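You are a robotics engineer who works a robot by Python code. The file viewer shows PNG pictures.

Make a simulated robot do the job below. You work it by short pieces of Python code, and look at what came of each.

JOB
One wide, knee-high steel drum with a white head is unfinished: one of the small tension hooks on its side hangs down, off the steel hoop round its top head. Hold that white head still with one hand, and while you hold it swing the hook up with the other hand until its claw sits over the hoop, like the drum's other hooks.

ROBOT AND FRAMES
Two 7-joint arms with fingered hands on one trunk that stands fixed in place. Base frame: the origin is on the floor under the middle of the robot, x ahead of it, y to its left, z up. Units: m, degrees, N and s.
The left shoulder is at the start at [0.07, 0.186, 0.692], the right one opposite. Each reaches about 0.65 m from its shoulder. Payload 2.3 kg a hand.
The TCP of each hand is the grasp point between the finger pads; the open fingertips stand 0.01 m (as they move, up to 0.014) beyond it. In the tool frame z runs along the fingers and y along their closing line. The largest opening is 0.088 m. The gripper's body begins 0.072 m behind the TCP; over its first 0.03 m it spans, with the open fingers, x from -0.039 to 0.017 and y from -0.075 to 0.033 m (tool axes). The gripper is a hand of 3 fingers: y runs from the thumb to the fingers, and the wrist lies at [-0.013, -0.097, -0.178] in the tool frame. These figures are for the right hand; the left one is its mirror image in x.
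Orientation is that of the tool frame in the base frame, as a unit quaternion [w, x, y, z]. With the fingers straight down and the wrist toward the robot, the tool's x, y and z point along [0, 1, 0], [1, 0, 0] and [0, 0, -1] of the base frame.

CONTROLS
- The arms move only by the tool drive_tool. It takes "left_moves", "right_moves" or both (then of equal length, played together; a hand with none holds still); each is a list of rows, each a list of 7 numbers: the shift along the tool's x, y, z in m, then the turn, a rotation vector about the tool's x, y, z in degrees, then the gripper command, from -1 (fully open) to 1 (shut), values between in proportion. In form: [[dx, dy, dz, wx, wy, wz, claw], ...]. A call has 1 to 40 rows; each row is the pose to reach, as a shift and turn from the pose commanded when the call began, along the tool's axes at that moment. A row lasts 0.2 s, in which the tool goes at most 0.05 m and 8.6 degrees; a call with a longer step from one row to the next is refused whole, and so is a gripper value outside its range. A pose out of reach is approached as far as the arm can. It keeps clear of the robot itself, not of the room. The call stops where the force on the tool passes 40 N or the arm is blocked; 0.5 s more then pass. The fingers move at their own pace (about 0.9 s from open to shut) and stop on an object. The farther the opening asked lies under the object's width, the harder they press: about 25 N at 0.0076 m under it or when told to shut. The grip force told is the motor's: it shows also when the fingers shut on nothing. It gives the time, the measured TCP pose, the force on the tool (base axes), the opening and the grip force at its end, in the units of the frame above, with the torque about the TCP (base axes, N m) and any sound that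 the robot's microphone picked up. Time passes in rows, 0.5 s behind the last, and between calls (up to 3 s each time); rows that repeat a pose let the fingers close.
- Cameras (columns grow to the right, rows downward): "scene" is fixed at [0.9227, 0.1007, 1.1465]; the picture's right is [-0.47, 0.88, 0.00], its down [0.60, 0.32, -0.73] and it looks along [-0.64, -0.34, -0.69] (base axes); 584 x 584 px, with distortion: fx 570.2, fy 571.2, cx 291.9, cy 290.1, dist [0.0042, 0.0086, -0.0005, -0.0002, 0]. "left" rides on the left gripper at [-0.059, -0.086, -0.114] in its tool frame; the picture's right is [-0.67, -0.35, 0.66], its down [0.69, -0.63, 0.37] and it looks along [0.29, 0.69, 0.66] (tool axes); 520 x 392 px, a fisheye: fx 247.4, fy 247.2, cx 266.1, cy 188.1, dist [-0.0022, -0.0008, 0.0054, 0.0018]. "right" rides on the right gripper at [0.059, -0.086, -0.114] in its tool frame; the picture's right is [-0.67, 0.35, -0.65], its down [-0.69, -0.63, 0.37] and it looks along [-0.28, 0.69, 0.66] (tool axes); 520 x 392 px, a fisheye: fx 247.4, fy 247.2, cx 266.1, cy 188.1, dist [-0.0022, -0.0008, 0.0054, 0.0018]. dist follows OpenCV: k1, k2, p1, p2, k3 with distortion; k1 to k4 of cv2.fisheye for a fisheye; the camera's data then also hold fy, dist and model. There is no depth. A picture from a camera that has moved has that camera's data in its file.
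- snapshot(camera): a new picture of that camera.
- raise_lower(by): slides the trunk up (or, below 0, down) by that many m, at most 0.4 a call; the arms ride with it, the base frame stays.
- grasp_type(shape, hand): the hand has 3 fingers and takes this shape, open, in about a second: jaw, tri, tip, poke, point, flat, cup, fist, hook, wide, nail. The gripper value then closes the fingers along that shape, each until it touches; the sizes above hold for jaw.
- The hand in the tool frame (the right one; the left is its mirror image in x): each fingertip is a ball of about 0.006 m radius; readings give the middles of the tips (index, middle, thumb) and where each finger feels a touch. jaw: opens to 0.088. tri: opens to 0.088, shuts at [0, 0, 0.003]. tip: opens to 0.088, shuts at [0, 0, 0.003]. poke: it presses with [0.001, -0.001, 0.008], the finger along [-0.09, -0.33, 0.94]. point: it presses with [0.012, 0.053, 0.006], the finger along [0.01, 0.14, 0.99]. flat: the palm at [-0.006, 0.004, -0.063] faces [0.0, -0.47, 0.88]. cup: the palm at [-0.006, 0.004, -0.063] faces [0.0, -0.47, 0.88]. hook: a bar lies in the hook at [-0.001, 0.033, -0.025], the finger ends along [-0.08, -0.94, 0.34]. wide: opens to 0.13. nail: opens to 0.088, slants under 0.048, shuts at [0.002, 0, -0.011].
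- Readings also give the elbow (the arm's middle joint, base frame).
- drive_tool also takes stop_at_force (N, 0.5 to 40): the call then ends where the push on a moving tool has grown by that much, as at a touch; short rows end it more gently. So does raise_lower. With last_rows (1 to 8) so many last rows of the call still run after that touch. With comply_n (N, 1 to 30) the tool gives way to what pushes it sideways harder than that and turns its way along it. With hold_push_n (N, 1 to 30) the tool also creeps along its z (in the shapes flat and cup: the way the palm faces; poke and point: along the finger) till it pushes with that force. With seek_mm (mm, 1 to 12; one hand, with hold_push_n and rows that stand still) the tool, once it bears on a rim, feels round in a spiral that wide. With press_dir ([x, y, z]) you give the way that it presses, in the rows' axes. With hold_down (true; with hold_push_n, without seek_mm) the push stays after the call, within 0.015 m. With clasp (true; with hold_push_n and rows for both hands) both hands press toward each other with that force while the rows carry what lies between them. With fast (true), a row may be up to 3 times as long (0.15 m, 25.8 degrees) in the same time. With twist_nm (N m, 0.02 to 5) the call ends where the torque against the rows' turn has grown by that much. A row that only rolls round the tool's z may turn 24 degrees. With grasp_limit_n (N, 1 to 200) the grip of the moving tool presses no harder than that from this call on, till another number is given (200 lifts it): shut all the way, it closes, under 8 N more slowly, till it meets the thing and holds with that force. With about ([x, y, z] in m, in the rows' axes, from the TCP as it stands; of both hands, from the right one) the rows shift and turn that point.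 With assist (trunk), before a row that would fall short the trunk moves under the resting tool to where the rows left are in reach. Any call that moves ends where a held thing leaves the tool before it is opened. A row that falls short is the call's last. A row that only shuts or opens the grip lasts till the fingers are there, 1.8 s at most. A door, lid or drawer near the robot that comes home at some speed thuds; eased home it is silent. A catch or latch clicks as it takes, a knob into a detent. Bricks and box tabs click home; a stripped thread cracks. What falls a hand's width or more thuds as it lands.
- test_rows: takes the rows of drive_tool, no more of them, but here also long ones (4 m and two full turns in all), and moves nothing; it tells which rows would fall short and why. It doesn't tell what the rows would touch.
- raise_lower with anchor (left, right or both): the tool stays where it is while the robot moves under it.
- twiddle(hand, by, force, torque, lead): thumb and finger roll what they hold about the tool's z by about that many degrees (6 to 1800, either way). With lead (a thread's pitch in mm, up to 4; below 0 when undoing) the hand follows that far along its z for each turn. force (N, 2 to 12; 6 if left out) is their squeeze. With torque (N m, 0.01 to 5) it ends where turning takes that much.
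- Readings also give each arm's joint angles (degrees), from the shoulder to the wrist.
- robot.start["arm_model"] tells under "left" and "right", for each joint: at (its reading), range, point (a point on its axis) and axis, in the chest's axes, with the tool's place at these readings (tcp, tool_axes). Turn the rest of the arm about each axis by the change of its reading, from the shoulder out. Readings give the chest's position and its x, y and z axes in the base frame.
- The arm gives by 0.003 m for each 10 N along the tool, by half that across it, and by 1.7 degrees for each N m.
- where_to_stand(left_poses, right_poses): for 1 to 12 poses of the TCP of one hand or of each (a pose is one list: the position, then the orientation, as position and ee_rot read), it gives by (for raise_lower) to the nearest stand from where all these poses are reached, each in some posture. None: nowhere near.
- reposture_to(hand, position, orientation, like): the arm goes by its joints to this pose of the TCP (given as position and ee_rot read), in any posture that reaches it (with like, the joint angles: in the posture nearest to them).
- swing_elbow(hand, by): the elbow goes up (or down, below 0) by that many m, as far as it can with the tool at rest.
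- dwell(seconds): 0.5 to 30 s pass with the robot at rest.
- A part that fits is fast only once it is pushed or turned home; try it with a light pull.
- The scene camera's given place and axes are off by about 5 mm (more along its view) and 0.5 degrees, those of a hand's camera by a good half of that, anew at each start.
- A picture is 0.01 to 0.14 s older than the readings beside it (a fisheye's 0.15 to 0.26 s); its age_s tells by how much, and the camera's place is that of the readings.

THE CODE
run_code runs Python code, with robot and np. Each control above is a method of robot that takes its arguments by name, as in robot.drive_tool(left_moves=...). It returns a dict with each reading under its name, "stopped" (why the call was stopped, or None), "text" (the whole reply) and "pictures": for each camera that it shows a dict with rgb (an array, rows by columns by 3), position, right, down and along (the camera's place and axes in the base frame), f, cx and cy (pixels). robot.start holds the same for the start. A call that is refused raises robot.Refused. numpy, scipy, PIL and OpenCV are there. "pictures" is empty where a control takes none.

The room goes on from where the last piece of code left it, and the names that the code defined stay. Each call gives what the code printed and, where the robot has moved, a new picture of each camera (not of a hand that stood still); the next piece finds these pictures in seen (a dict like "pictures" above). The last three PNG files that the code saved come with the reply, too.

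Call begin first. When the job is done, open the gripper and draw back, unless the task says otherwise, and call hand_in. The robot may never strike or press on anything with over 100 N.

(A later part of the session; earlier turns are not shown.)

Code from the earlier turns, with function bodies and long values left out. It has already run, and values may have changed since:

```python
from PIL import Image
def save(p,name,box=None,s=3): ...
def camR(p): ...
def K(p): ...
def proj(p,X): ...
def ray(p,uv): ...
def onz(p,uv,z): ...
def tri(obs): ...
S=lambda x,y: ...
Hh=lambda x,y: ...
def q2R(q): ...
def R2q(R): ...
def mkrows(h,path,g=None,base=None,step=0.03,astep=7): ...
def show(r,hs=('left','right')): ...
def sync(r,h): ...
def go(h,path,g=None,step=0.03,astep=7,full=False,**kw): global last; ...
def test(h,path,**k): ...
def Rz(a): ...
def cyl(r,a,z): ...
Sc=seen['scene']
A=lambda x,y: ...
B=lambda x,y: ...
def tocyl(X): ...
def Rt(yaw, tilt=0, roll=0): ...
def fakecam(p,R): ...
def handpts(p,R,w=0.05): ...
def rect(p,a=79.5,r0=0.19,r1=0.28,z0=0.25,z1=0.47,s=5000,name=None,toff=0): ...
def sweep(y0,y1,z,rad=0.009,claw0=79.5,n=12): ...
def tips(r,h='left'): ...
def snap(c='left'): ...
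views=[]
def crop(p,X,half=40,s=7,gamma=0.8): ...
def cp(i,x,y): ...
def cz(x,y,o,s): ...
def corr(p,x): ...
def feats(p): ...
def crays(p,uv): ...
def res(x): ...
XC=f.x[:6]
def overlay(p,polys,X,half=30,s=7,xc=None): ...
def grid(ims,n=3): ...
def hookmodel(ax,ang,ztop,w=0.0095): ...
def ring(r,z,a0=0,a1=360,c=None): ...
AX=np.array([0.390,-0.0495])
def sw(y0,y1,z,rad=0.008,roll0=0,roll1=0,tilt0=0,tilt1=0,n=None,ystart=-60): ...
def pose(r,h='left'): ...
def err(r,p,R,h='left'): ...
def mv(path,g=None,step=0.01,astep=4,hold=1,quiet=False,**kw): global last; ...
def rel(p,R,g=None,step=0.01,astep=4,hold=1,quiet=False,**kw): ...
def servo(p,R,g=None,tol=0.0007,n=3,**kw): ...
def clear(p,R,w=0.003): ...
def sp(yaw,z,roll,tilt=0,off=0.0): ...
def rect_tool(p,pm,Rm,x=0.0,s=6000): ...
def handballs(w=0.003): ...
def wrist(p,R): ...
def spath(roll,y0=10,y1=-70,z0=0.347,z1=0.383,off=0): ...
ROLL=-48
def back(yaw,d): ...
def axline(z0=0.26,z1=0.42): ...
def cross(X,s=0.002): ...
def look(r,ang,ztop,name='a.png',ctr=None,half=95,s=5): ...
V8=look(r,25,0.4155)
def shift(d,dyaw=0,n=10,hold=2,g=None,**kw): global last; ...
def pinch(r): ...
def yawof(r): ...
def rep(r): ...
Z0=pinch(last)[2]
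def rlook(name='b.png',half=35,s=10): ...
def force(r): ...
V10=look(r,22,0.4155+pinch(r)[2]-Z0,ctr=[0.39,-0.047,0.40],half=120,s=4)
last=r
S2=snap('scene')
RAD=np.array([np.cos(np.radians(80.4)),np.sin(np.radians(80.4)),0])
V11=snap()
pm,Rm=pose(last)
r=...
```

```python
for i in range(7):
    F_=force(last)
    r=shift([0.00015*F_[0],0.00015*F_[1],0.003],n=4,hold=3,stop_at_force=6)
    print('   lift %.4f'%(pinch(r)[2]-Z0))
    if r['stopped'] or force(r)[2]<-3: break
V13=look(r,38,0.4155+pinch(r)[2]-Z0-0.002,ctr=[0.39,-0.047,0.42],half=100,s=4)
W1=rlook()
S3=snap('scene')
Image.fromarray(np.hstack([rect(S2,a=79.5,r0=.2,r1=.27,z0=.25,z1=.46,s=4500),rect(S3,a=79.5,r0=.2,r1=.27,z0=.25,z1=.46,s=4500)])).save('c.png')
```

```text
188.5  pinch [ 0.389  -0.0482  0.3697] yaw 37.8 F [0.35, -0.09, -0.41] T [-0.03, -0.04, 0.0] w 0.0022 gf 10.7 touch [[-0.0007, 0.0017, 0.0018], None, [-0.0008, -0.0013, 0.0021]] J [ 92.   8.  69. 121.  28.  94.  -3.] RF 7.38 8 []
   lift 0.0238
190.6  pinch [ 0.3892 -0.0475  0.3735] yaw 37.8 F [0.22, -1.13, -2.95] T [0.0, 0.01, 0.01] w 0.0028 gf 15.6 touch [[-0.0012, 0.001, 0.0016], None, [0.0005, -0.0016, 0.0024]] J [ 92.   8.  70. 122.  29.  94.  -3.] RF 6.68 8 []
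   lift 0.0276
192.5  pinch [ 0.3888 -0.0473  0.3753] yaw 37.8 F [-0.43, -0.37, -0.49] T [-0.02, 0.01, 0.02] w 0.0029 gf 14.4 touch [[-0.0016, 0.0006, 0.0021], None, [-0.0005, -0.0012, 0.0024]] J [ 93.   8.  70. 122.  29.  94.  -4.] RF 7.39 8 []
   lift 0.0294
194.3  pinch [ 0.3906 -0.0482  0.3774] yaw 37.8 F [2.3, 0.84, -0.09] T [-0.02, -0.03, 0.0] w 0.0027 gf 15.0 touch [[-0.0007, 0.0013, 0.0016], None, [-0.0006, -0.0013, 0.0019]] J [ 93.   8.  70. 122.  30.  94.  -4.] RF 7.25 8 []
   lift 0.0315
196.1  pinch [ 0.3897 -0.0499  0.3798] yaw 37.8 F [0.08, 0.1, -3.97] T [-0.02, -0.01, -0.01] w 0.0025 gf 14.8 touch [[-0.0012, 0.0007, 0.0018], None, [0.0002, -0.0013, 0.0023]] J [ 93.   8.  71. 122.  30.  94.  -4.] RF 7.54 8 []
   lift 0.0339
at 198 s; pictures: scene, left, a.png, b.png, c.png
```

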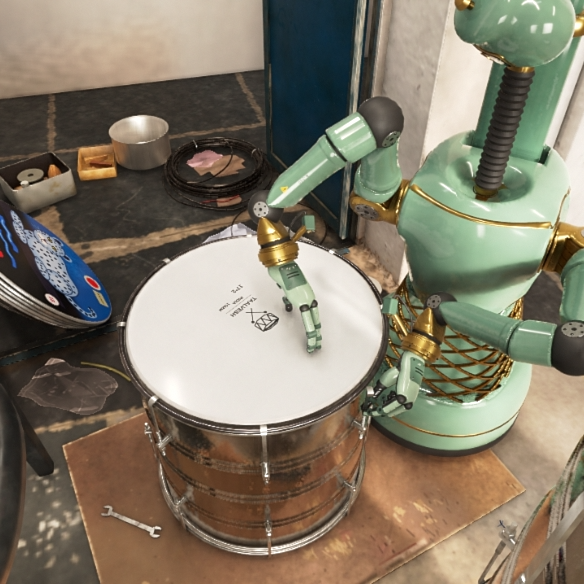

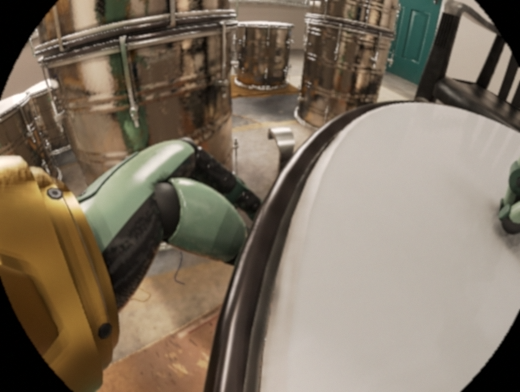

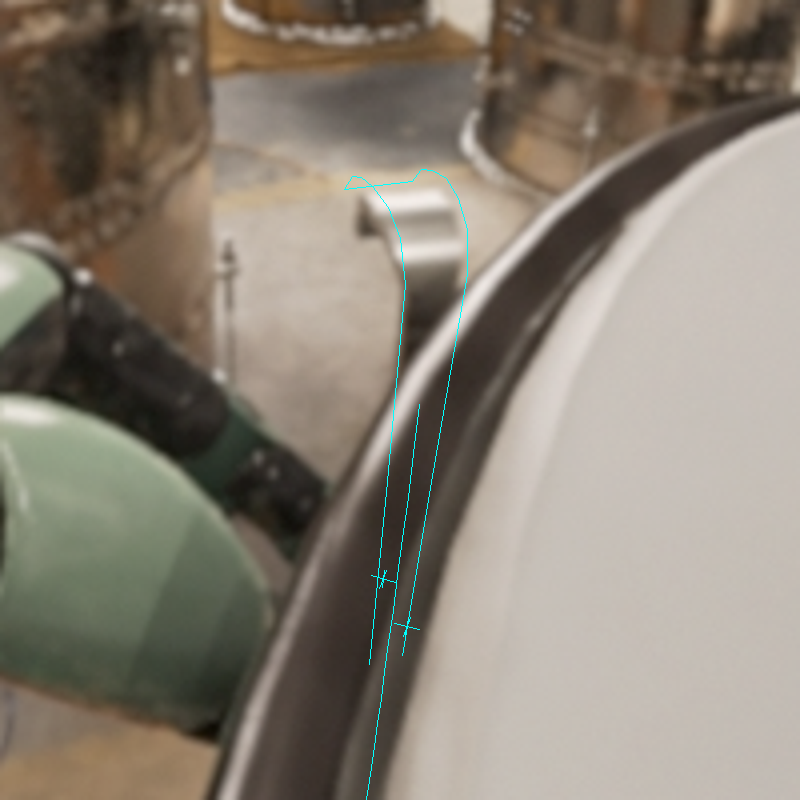

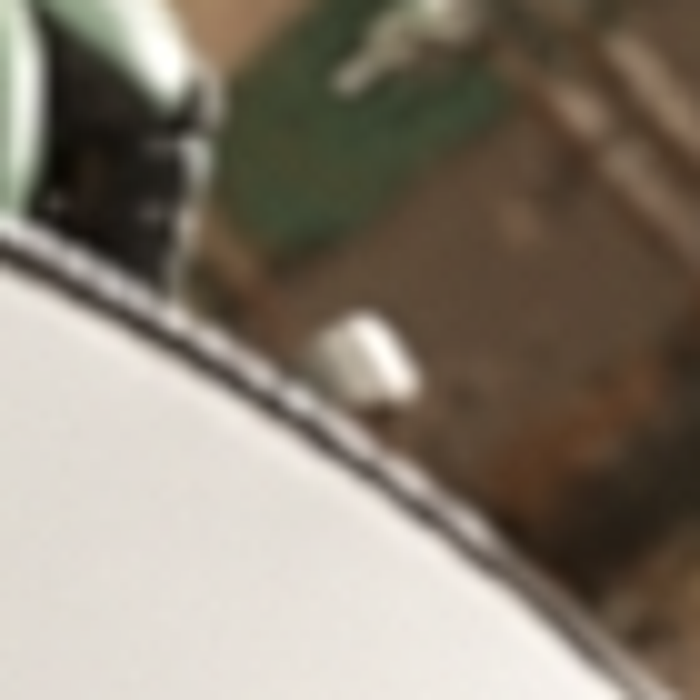

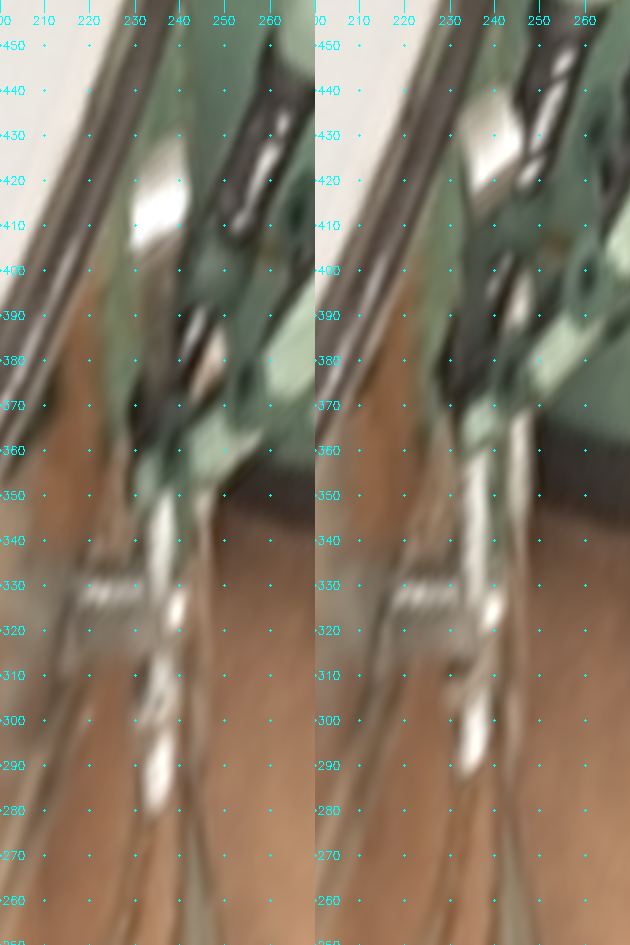

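```python
for i in range(6):
    F_=force(last)
    r=shift([0.00015*F_[0],0.00015*F_[1],0.002],n=3,hold=4,stop_at_force=7)
    print('   lift %.4f'%(pinch(r)[2]-Z0))
    if r['stopped'] or force(r)[2]<-6: break
V13=look(r,38,0.4155+pinch(r)[2]-Z0-0.003,ctr=[0.39,-0.047,0.42],half=100,s=4)
W1=rlook()
S4=snap('scene')
Image.fromarray(np.hstack([rect(S3,a=79.5,r0=.2,r1=.27,z0=.25,z1=.46,s=4500),rect(S4,a=79.5,r0=.2,r1=.27,z0=.25,z1=.46,s=4500)])).save('c.png')
```

```text
201.7  pinch [ 0.3898 -0.0487  0.382 ] yaw 37.8 F [0.18, 0.67, -6.12] T [-0.01, 0.05, 0.03] w 0.0019 gf 14.7 touch [[-0.0013, 0.0005, 0.0016], None, [-0.0002, -0.001, 0.0017]] J [ 94.   8.  71. 122.  31.  94.  -4.] RF 7.61 8 []
   lift 0.0361
at 204 s; pictures: scene, a.png, b.png, c.png
```

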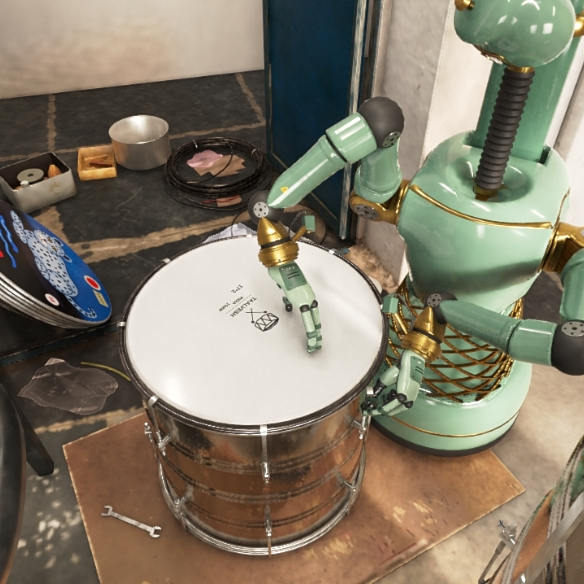

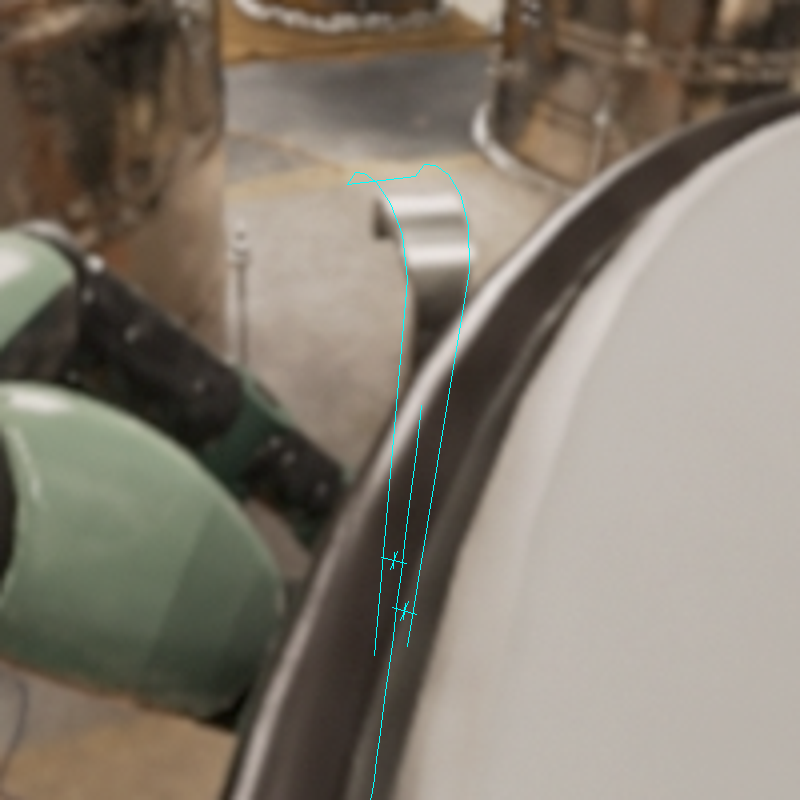

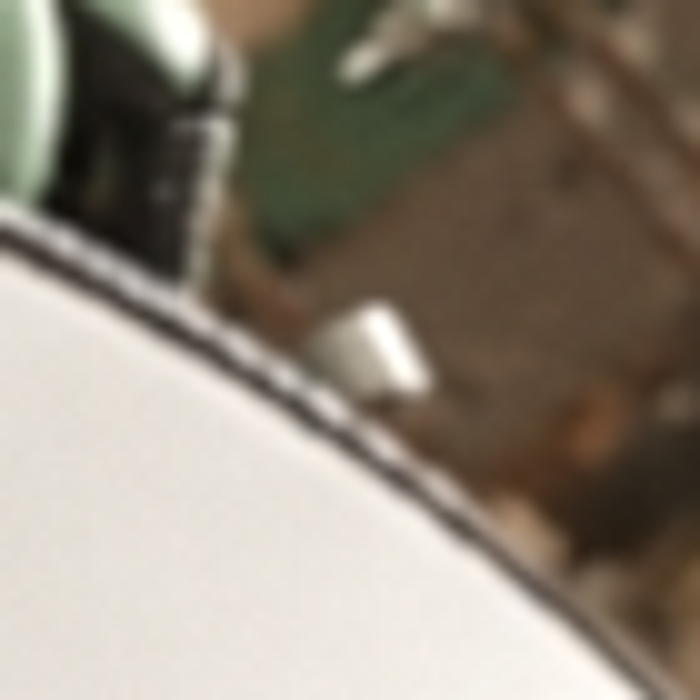

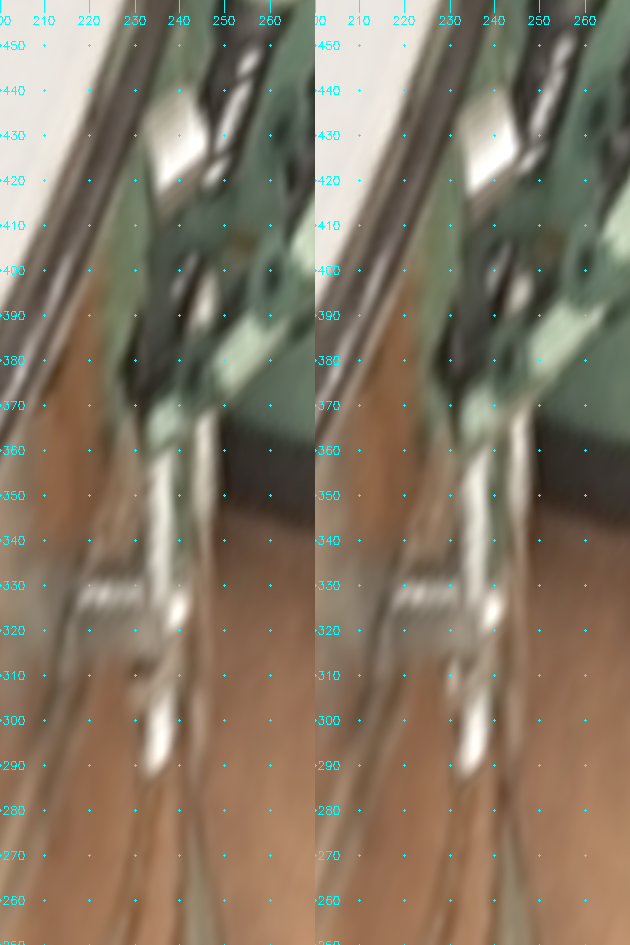

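```python
ims=[rect(S4,a=79.5,r0=.205,r1=.26,z0=.27,z1=.46,s=5000),rect(S4,a=-10.8,r0=.205,r1=.26,z0=.27,z1=.46,s=5000),rect(corr(views[3],XC),a=125.3,r0=.205,r1=.26,z0=.27,z1=.46,s=5000),rect(corr(views[2],XC),a=125.3,r0=.205,r1=.26,z0=.27,z1=.46,s=5000),rect(corr(views[3],XC),a=35.3,r0=.205,r1=.26,z0=.27,z1=.46,s=5000),rect(corr(views[3],XC),a=80.4,r0=.205,r1=.26,z0=.27,z1=.46,s=5000)]
Image.fromarray(np.hstack(ims)).save('a.png')
save(views[3],'b.png',(290,50,400,160),9)
```

```text
at 204 s; pictures: a.png, b.png
```

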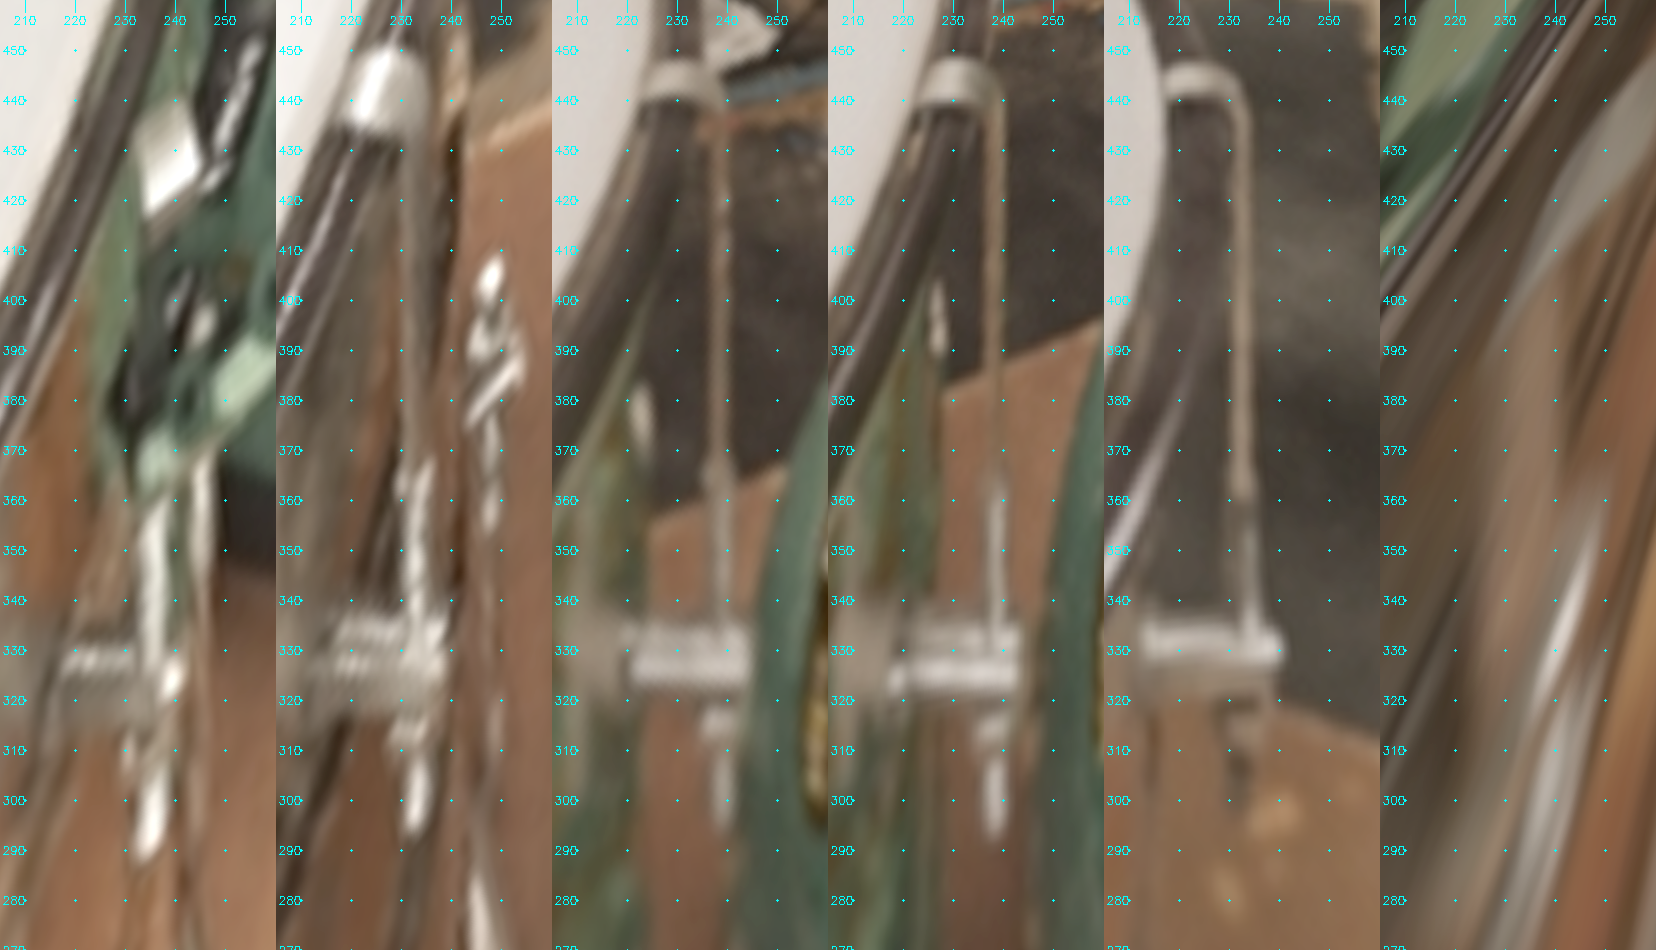

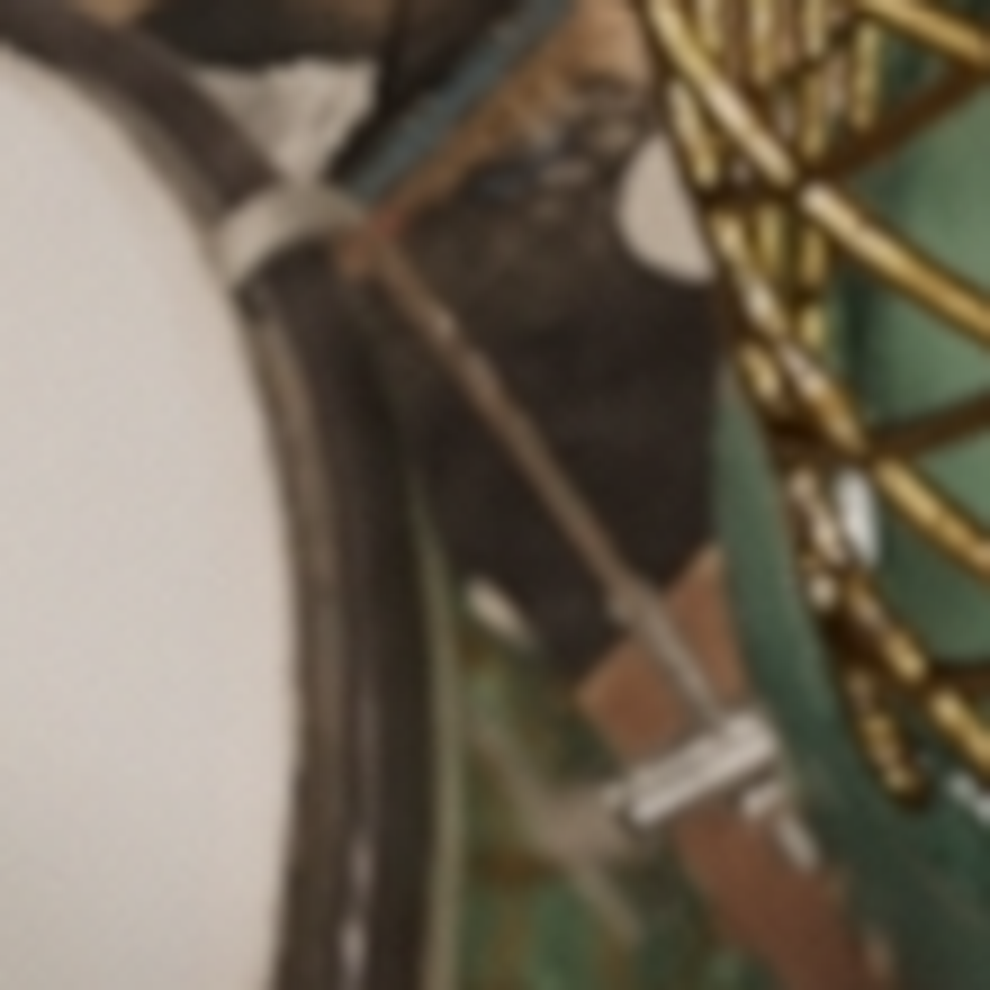

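```python
r=robot.dwell(seconds=0.6);last=r;rep(r)
r=shift([0,0,0],dyaw=5,n=5,hold=4,stop_at_force=7)
r=shift([0,0,0],dyaw=-5,n=5,hold=4,stop_at_force=7)
r=shift([0,0,0],dyaw=-8,n=6,hold=4,stop_at_force=7)
V14=look(r,30,0.4455,ctr=[0.39,-0.047,0.42],half=100,s=4)
S5=snap('scene')
Image.fromarray(np.hstack([rect(S4,a=79.5,r0=.2,r1=.27,z0=.25,z1=.46,s=4500),rect(S5,a=79.5,r0=.2,r1=.27,z0=.25,z1=.46,s=4500)])).save('c.png')
```

```text
206.1  pinch [ 0.3895 -0.0486  0.3822] yaw 37.8 F [-0.7, 1.38, -5.37] T [-0.01, 0.01, -0.01] w 0.0022 gf 15.1 touch [[-0.0013, 0.0014, 0.0023], None, [-0.0019, -0.0012, 0.0018]] J [ 94.   8.  71. 122.  31.  94.  -4.] RF 8.26 8 []
208.7  pinch [ 0.3902 -0.0482  0.3823] yaw 42.7 F [-1.44, -1.34, -4.08] T [-0.01, 0.03, 0.01] w 0.0029 gf 15.1 touch [[-0.0013, 0.0013, 0.0013], None, [-0.0015, -0.0013, 0.002]] J [ 93.   4.  72. 120.  33. 100.  -1.] RF 7.4 8 []
210.9  pinch [ 0.3897 -0.0489  0.3819] yaw 37.9 F [0.45, -0.72, -3.97] T [-0.02, 0.0, 0.01] w 0.003 gf 15.0 touch [[-0.0013, 0.001, 0.0021], None, [-0.001, -0.001, 0.0016]] J [ 94.   8.  71. 122.  30.  94.  -4.] RF 7.4 8 []
213.3  pinch [ 0.3895 -0.0487  0.382 ] yaw 29.8 F [1.43, -0.92, -2.56] T [0.0, 0.0, -0.01] w 0.0025 gf 15.6 touch [[-0.0011, 0.0013, 0.0012], None, [-0.0002, -0.0007, 0.002]] J [ 94.  14.  69. 125.  26.  85. -10.] RF 8.06 8 []
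at 215 s; pictures: scene, left, a.png, c.png
```

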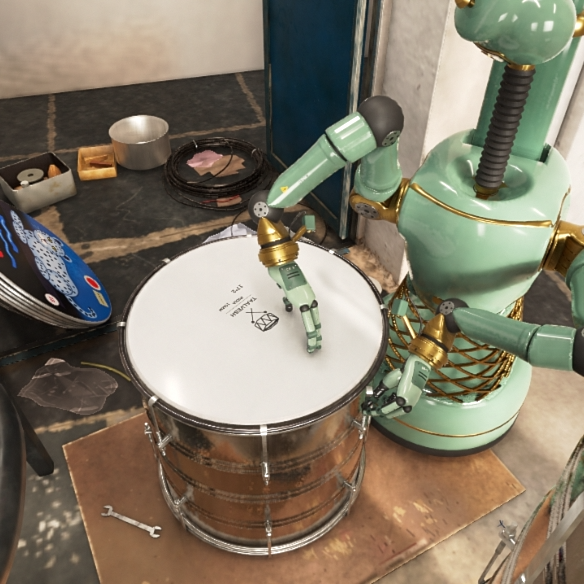

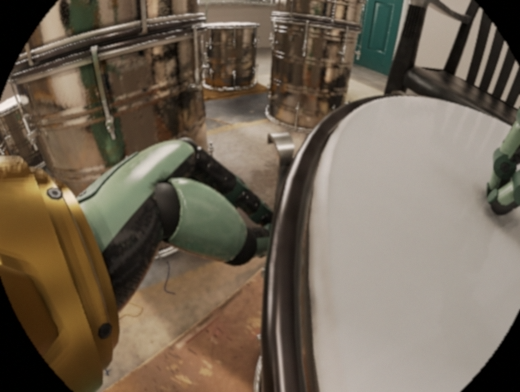

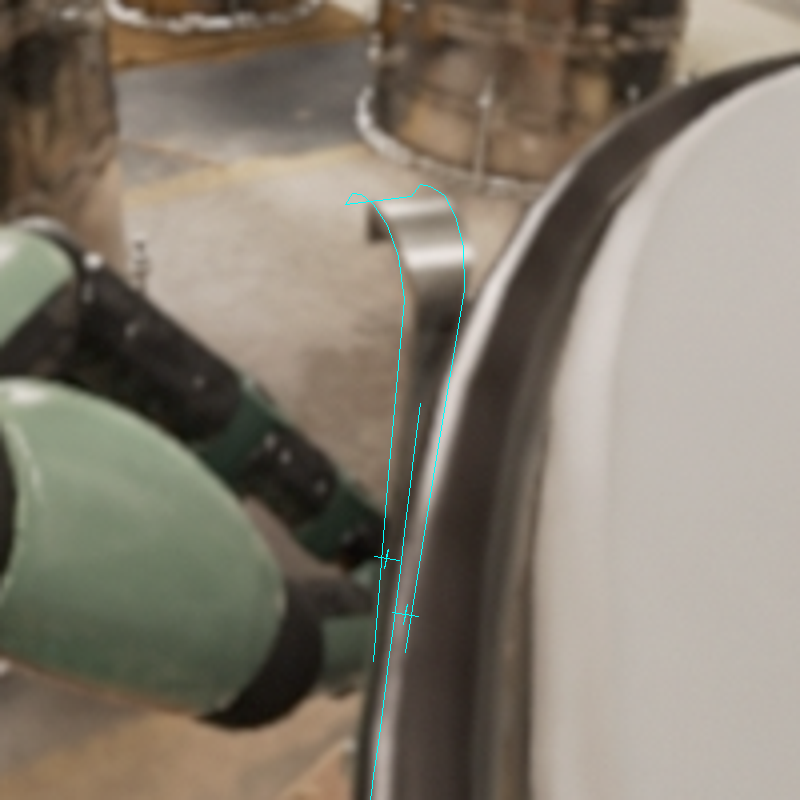

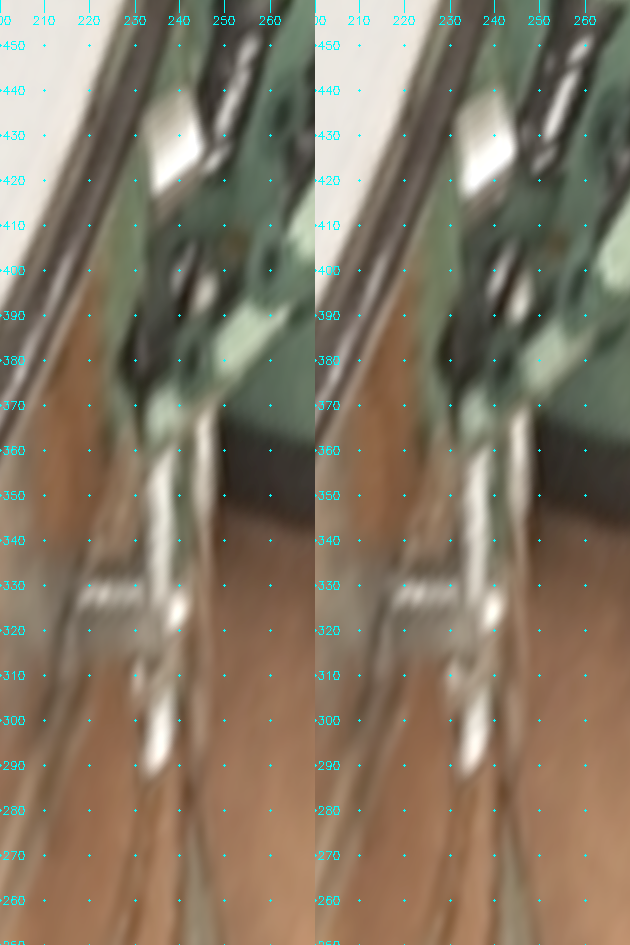

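```python
def step(dyaw,fz=-2.0,n=6,**kw):
    F_=force(last);pc=pinch(last)
    d=np.array([0.00025*F_[0],0.00025*F_[1],np.clip(0.0003*(F_[2]-fz),-0.0008,0.0008)])
    return shift(d,dyaw=dyaw,n=n,hold=3,stop_at_force=9,**kw)
pics=[]
for i in range(4):
    r=step(-10)
    V=snap();pics.append(overlay(V,[hookmodel(AX,yawof(r),0.4452)],[0.392,-0.05,0.435],half=45,s=5))
    if r['stopped']: break
Image.fromarray(grid(pics,2)).save('a.png');W1=rlook()
```

```text
218.6  pinch [ 0.3896 -0.0489  0.3824] yaw 19.8 F [0.0, 0.01, -3.22] T [0.0, 0.04, 0.03] w 0.0025 gf 15.4 touch [[-0.0008, 0.0006, 0.0015], None, [-0.0004, -0.0002, 0.0026]] J [ 96.  21.  67. 126.  22.  71. -16.] RF 6.92 8 []
221.2  pinch [ 0.3893 -0.0489  0.3818] yaw 9.9 F [1.64, 0.39, -0.46] T [0.02, 0.02, 0.03] w 0.0026 gf 14.9 touch [[-0.0013, 0.0006, 0.002], None, [-0.0011, -0.0009, 0.0021]] J [ 98.  27.  64. 124.  19.  55. -22.] RF 7.06 8 []
223.8  pinch [ 0.3898 -0.0482  0.3836] yaw 0.0 F [1.31, -0.11, -0.67] T [0.02, 0.0, -0.02] w 0.0028 gf 15.5 touch [[-0.001, 0.0006, 0.0018], None, [-0.0009, -0.0017, 0.0023]] J [100.  30.  61. 120.  19.  39. -29.] RF 7.74 8 []
226.4  pinch [ 0.3893 -0.0486  0.3842] yaw -10.0 F [-0.4, -1.17, -2.88] T [0.01, 0.02, -0.02] w 0.0028 gf 14.9 touch [[-0.001, 0.0006, 0.0022], None, [-0.0006, -0.0007, 0.0018]] J [103.  31.  57. 114.  20.  21. -35.] RF 7.2 8 []
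at 228 s; pictures: scene, left, a.png, b.png
```

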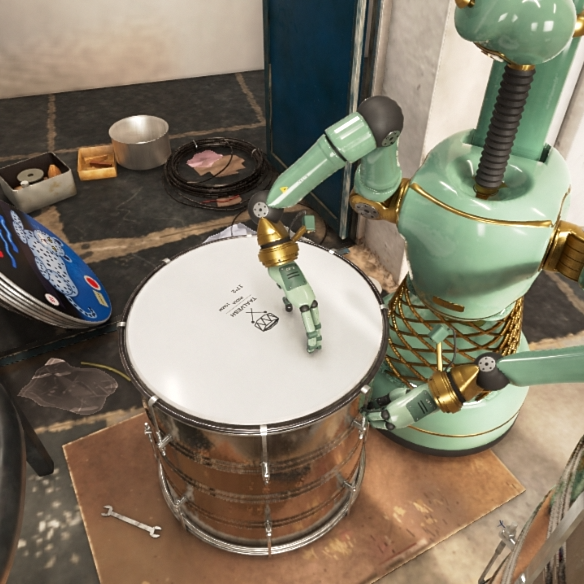

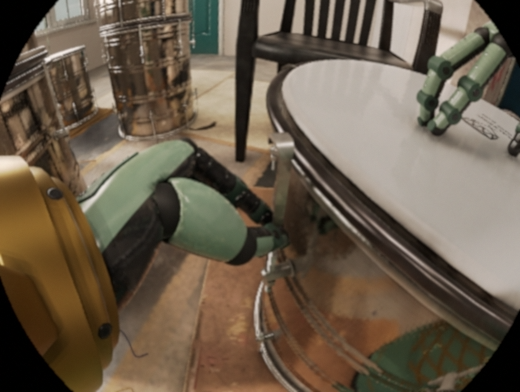

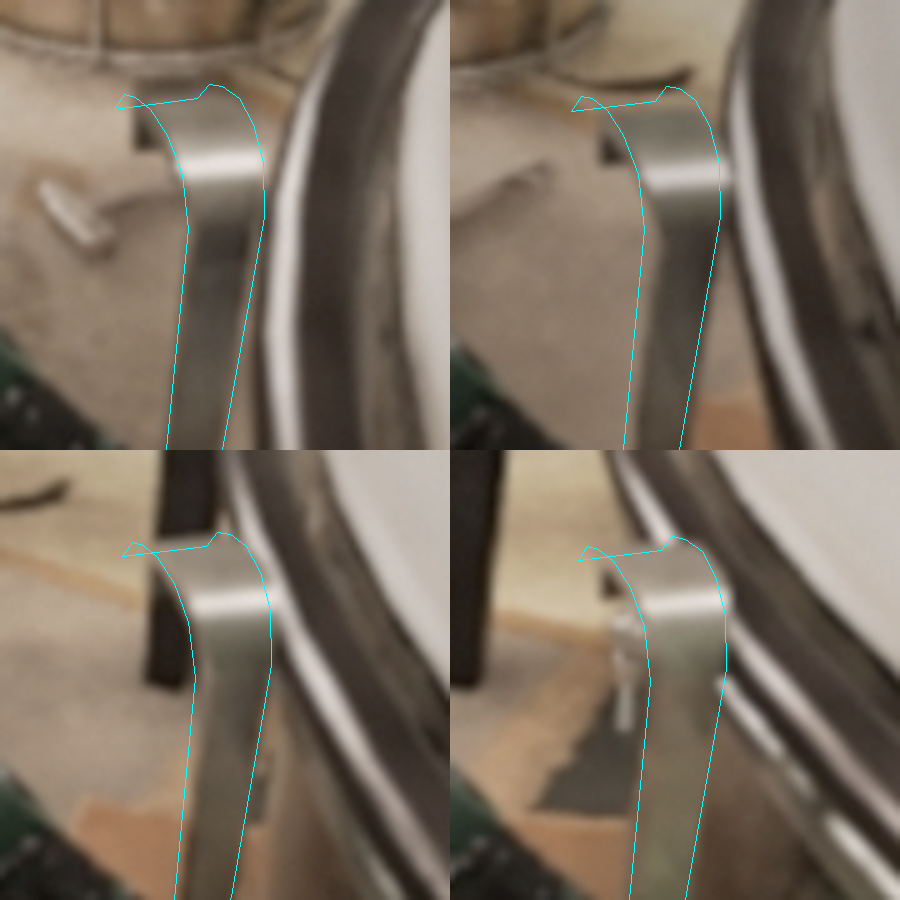

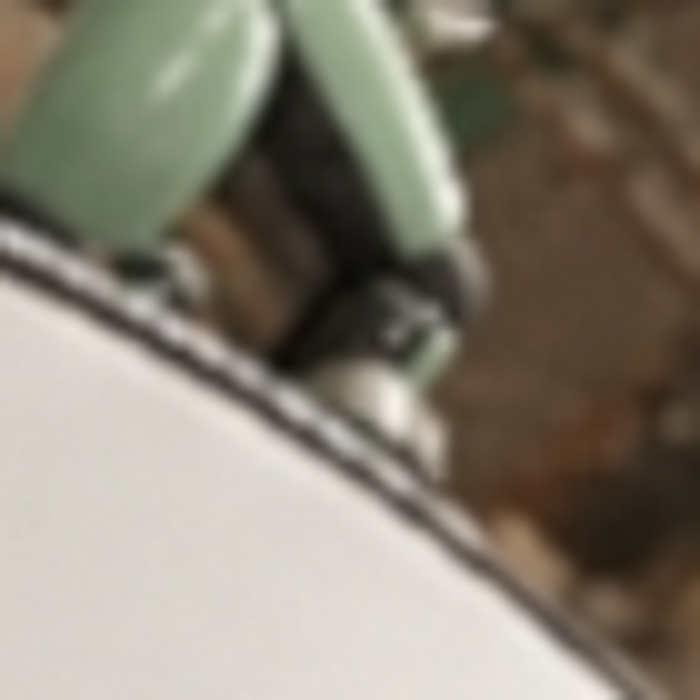

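```python
pics=[];rp=[]
for i in range(3):
    r=step(-7,fz=-2)
    V=snap();pics.append(overlay(V,[hookmodel(AX,yawof(r),0.4452)],[0.392,-0.05,0.437],half=35,s=6))
    rp.append(crop(snap('right'),[0.389,-0.053,0.447],21,10,1.0)[0])
    if r['stopped']: break
Image.fromarray(np.vstack([np.hstack(pics),np.hstack(rp)])).save('a.png')
```

```text
231.6  pinch [ 0.3896 -0.0487  0.3838] yaw -17.0 F [-0.53, -0.36, -1.58] T [0.01, 0.02, 0.05] w 0.0029 gf 14.8 touch [[-0.0011, 0.0014, 0.0014], None, [-0.0016, -0.0003, 0.0017]] J [105.  30.  54. 108.  20.   9. -38.] RF 6.97 8 []
234.8  pinch [ 0.3902 -0.0496  0.3832] yaw -24.1 F [-1.47, 1.74, -3.0] T [0.02, 0.02, 0.08] w 0.0024 gf 15.7 touch [[-0.0018, 0.0013, 0.0024], None, [0.0002, -0.0024, 0.0018]] J [107.  27.  50. 102.  21.  -3. -39.] RF 7.66 8 []
237.8  pinch [ 0.3898 -0.049   0.3827] yaw -31.2 F [3.58, -0.34, -1.29] T [0.02, -0.03, 0.04] w 0.0026 gf 14.9 touch [[-0.0021, 0.0021, 0.0032], None, [-0.001, -0.0005, 0.0018]] J [107.  24.  48.  94.  19. -15. -40.] RF 6.72 8 []
at 239 s; pictures: scene, left, a.png
```

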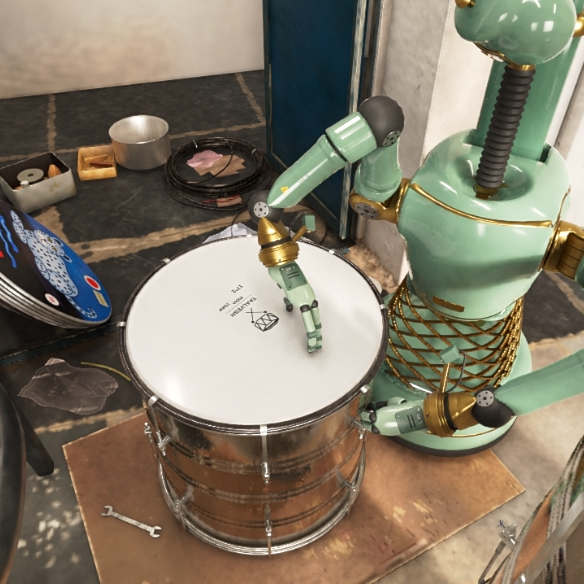

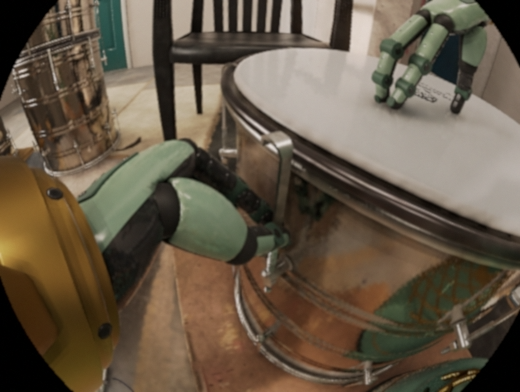

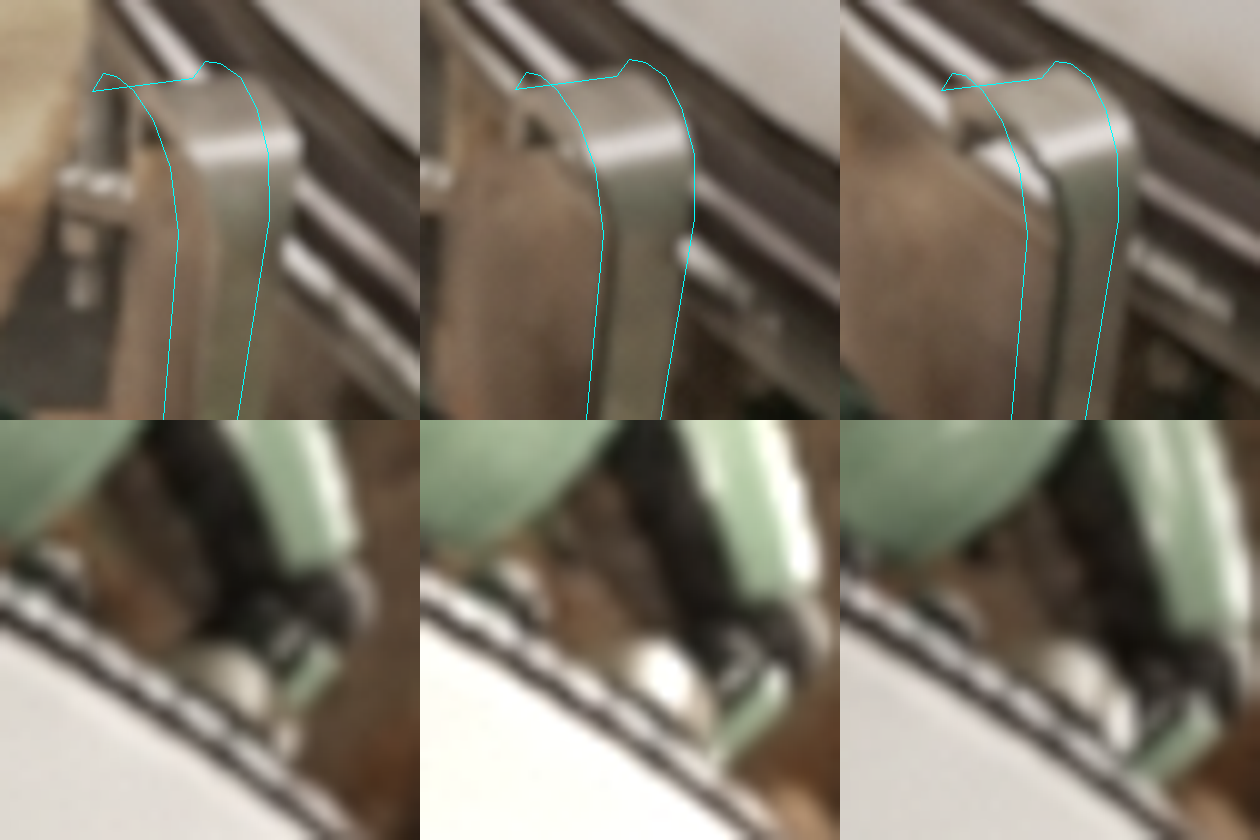

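```python
for i in range(3): r=step(10,fz=-1)
r=shift([0,0,0],n=1,hold=4,grasp_limit_n=200)
pics=[];sc=[]
def both():
    V=snap();pics.append(overlay(V,[hookmodel(AX,yawof(last),0.4452),ring(.2302,.439,60,100)],[0.392,-0.05,0.437],half=35,s=5))
    sc.append(rect(snap('scene'),a=79.5,r0=.2,r1=.27,z0=.27,z1=.38,s=5000)[:,:350])
both()
for i in range(3):
    F_=force(last)
    r=shift([0.00015*F_[0],0.00015*F_[1],0.0022],n=2,hold=2)
    both()
    if r['stopped'] or force(r)[2]<-10: break
Image.fromarray(np.vstack([np.hstack(pics),np.hstack(sc)])).save('a.png')
```

```text
242.9  pinch [ 0.3893 -0.0477  0.3837] yaw -21.3 F [-1.04, -0.76, -0.18] T [-0.02, 0.0, 0.01] w 0.0026 gf 14.7 touch [[-0.0022, 0.0008, 0.0019], None, [0.0, -0.0011, 0.0025]] J [106.  28.  52. 104.  20.   2. -38.] RF 7.62 8 []
245.3  pinch [ 0.3893 -0.0481  0.3839] yaw -11.2 F [-0.22, 0.33, -0.32] T [0.03, 0.0, 0.0] w 0.0016 gf 6.5 touch [[-0.0015, 0.0014, 0.0016], None, [-0.0003, -0.001, 0.0032]] J [103.  32.  58. 113.  22.  20. -38.] RF 7.3 8 []
247.5  pinch [ 0.3902 -0.0483  0.3833] yaw -1.1 F [0.6, -0.97, -0.33] T [0.0, -0.01, 0.01] w 0.0016 gf 6.5 touch [[-0.0022, 0.0011, 0.0023], None, [-0.0017, -0.0004, 0.0035]] J [100.  31.  62. 120.  21.  37. -31.] RF 7.45 8 []
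248.8  pinch [ 0.39   -0.0483  0.3833] yaw -1.1 F [-0.1, -0.59, -0.52] T [-0.06, 0.01, 0.0] w 0.0011 gf 11.0 touch [[-0.0003, 0.0017, 0.0022], None, [0.0002, -0.0012, 0.0036]] J [100.  31.  62. 120.  21.  37. -31.] RF 7.17 8 []
251.4  pinch [ 0.3898 -0.0487  0.3837] yaw -1.1 F [-0.85, 0.41, -2.05] T [0.03, 0.03, 0.03] w 0.0013 gf 24.9 touch [[-0.0013, 0.0008, 0.0023], None, [0.0001, -0.0005, 0.0025]] J [101.  31.  62. 120.  21.  37. -31.] RF 7.06 8 []
253.9  pinch [ 0.3888 -0.0503  0.386 ] yaw -1.2 F [-1.44, -0.38, -6.86] T [0.0, 0.06, 0.0] w 0.0008 gf 24.9 touch [[-0.0011, 0.0011, 0.0023], None, [0.0013, -0.0001, 0.0022]] J [101.  31.  62. 120.  21.  37. -31.] RF 7.51 8 []
256.3  pinch [ 0.3887 -0.0503  0.3874] yaw -1.2 F [-2.52, 0.65, -8.38] T [0.02, 0.0, -0.03] w 0.0013 gf 25.0 touch [[-0.0009, 0.001, 0.0024], None, [-0.0001, -0.0014, 0.0019]] J [102.  31.  62. 120.  22.  37. -31.] RF 7.85 8 []
at 257 s; pictures: scene, left, a.png
```

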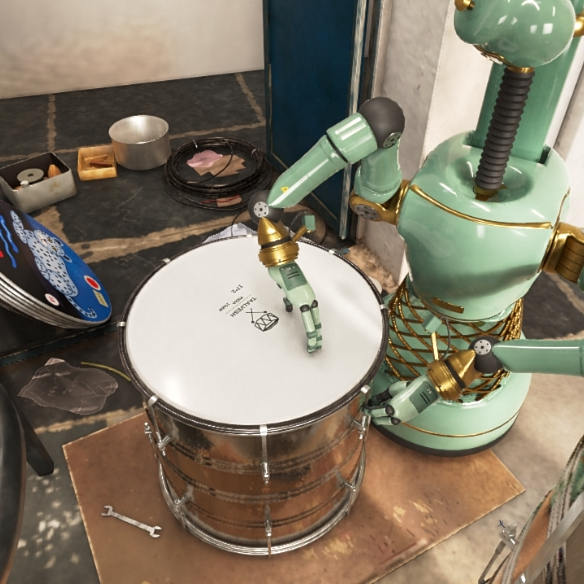

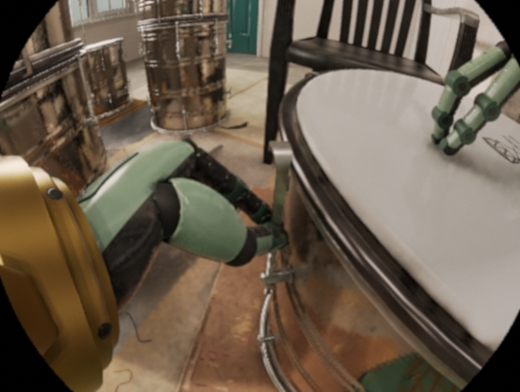

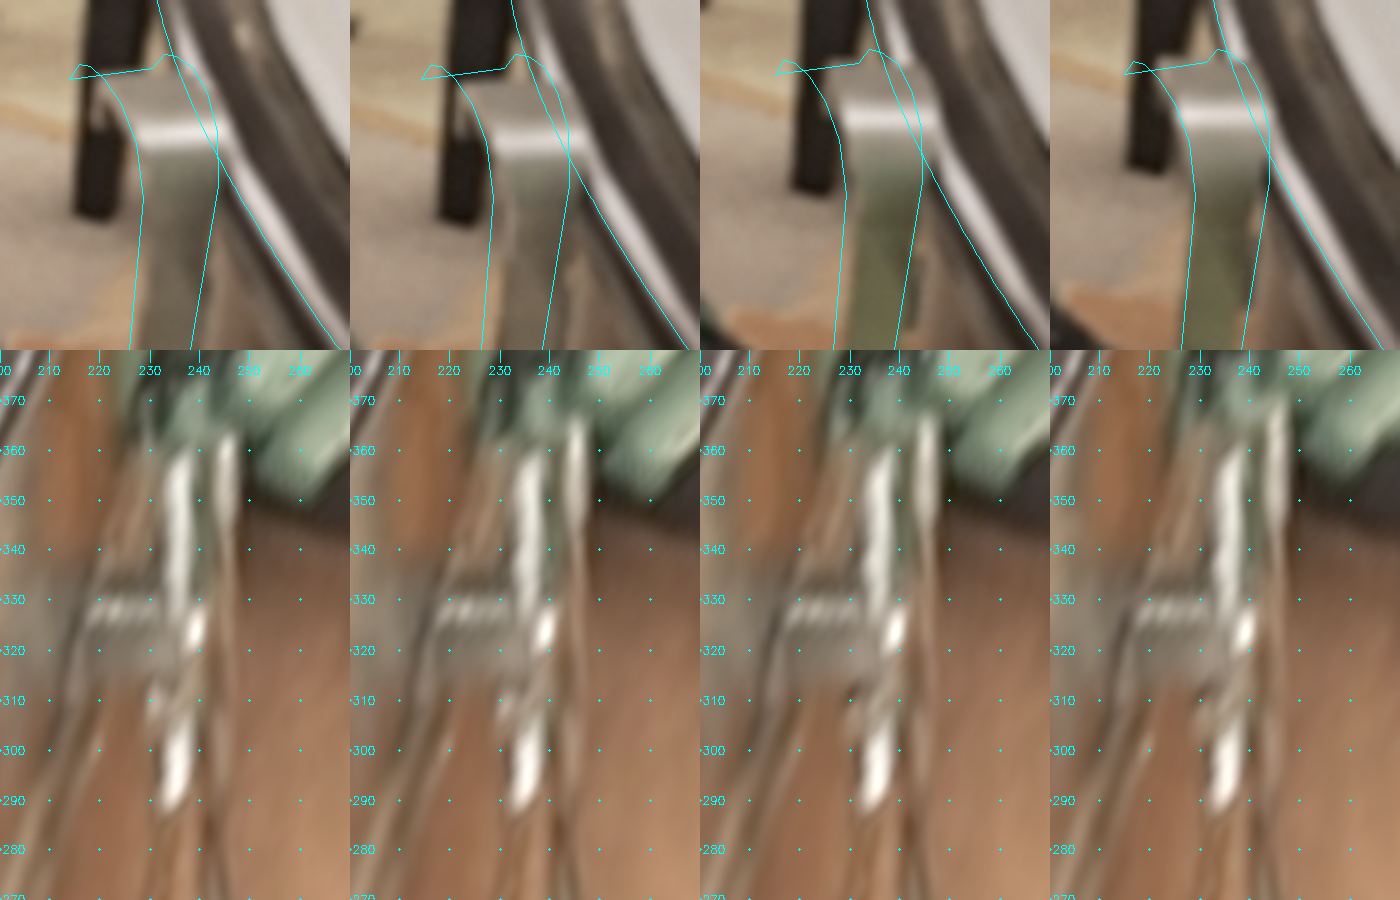

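```python
F_=force(last)
r=shift([0.0003*F_[0],0.0003*F_[1],-0.003],n=3,hold=3)
pics=[];sc=[];SS=[]
def both():
    V=snap();pics.append(overlay(V,[hookmodel(AX,yawof(last),0.4452),ring(.2302,.439,60,100)],[0.392,-0.05,0.437],half=35,s=5))
    s_=snap('scene');SS.append(s_)
    sc.append(rect(s_,a=79.5,r0=.2,r1=.27,z0=.39,z1=.47,s=5000)[:,:350])
both()
def press(n_,rows=8):
    global last
    r=robot.drive_tool(right_moves=[[0,0,0,0,0,0,-1]]*rows,hold_push_n=n_,hold_down=True);last=r
    r=robot.dwell(seconds=1.5);last=r;rep(r);print('   right',r['right_position'],r['right_ee_rot'],r.get('right_mean force'),r.get('right_touch'),r['chest position']);return r
for n_ in (12,16):
    r=press(n_);both()
    if np.linalg.norm(force(r))>10: break
Image.fromarray(np.vstack([np.hstack(pics),np.hstack(sc)])).save('a.png')
```

```text
260.6  pinch [ 0.3887 -0.0488  0.3862] yaw -1.0 F [2.66, -0.14, -2.45] T [0.01, -0.03, 0.01] w 0.0013 gf 25.2 touch [[-0.0017, 0.0014, 0.0021], None, [-0.0017, -0.0013, 0.0022]] J [101.  31.  62. 121.  21.  38. -31.] RF 7.55 8 []
265.5  pinch [ 0.389  -0.0489  0.3866] yaw -1.0 F [3.93, -0.78, -1.74] T [-0.01, -0.02, 0.01] w 0.001 gf 25.6 touch [[-0.001, 0.0007, 0.0026], None, [-0.0017, -0.0006, 0.0012]] J [101.  31.  62. 120.  21.  37. -31.] RF 12.22 12 []
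   right [0.3377, -0.1912, 0.4549] [0.005, 0.301, 0.953, 0.012] [-0.58, 0.65, 12.22] [None, [-0.0086, 0.0523, 0.0084], [0.0039, -0.0511, 0.0068]] [-0.0109, 0.0003, 0.5482]
270.7  pinch [ 0.3899 -0.0493  0.3878] yaw -1.2 F [4.1, -1.85, -1.13] T [-0.01, -0.02, -0.01] w 0.0009 gf 24.9 touch [[-0.0013, 0.0007, 0.0019], None, [0.0003, -0.0009, 0.0014]] J [101.  31.  62. 120.  21.  37. -31.] RF 16.17 16 []
   right [0.3375, -0.1916, 0.4548] [0.006, 0.303, 0.953, 0.011] [-0.66, -0.92, 16.17] [None, [-0.0077, 0.0536, 0.0099], [0.0035, -0.0504, 0.0066]] [-0.0111, 0.0003, 0.5482]
at 272 s; pictures: scene, a.png
```

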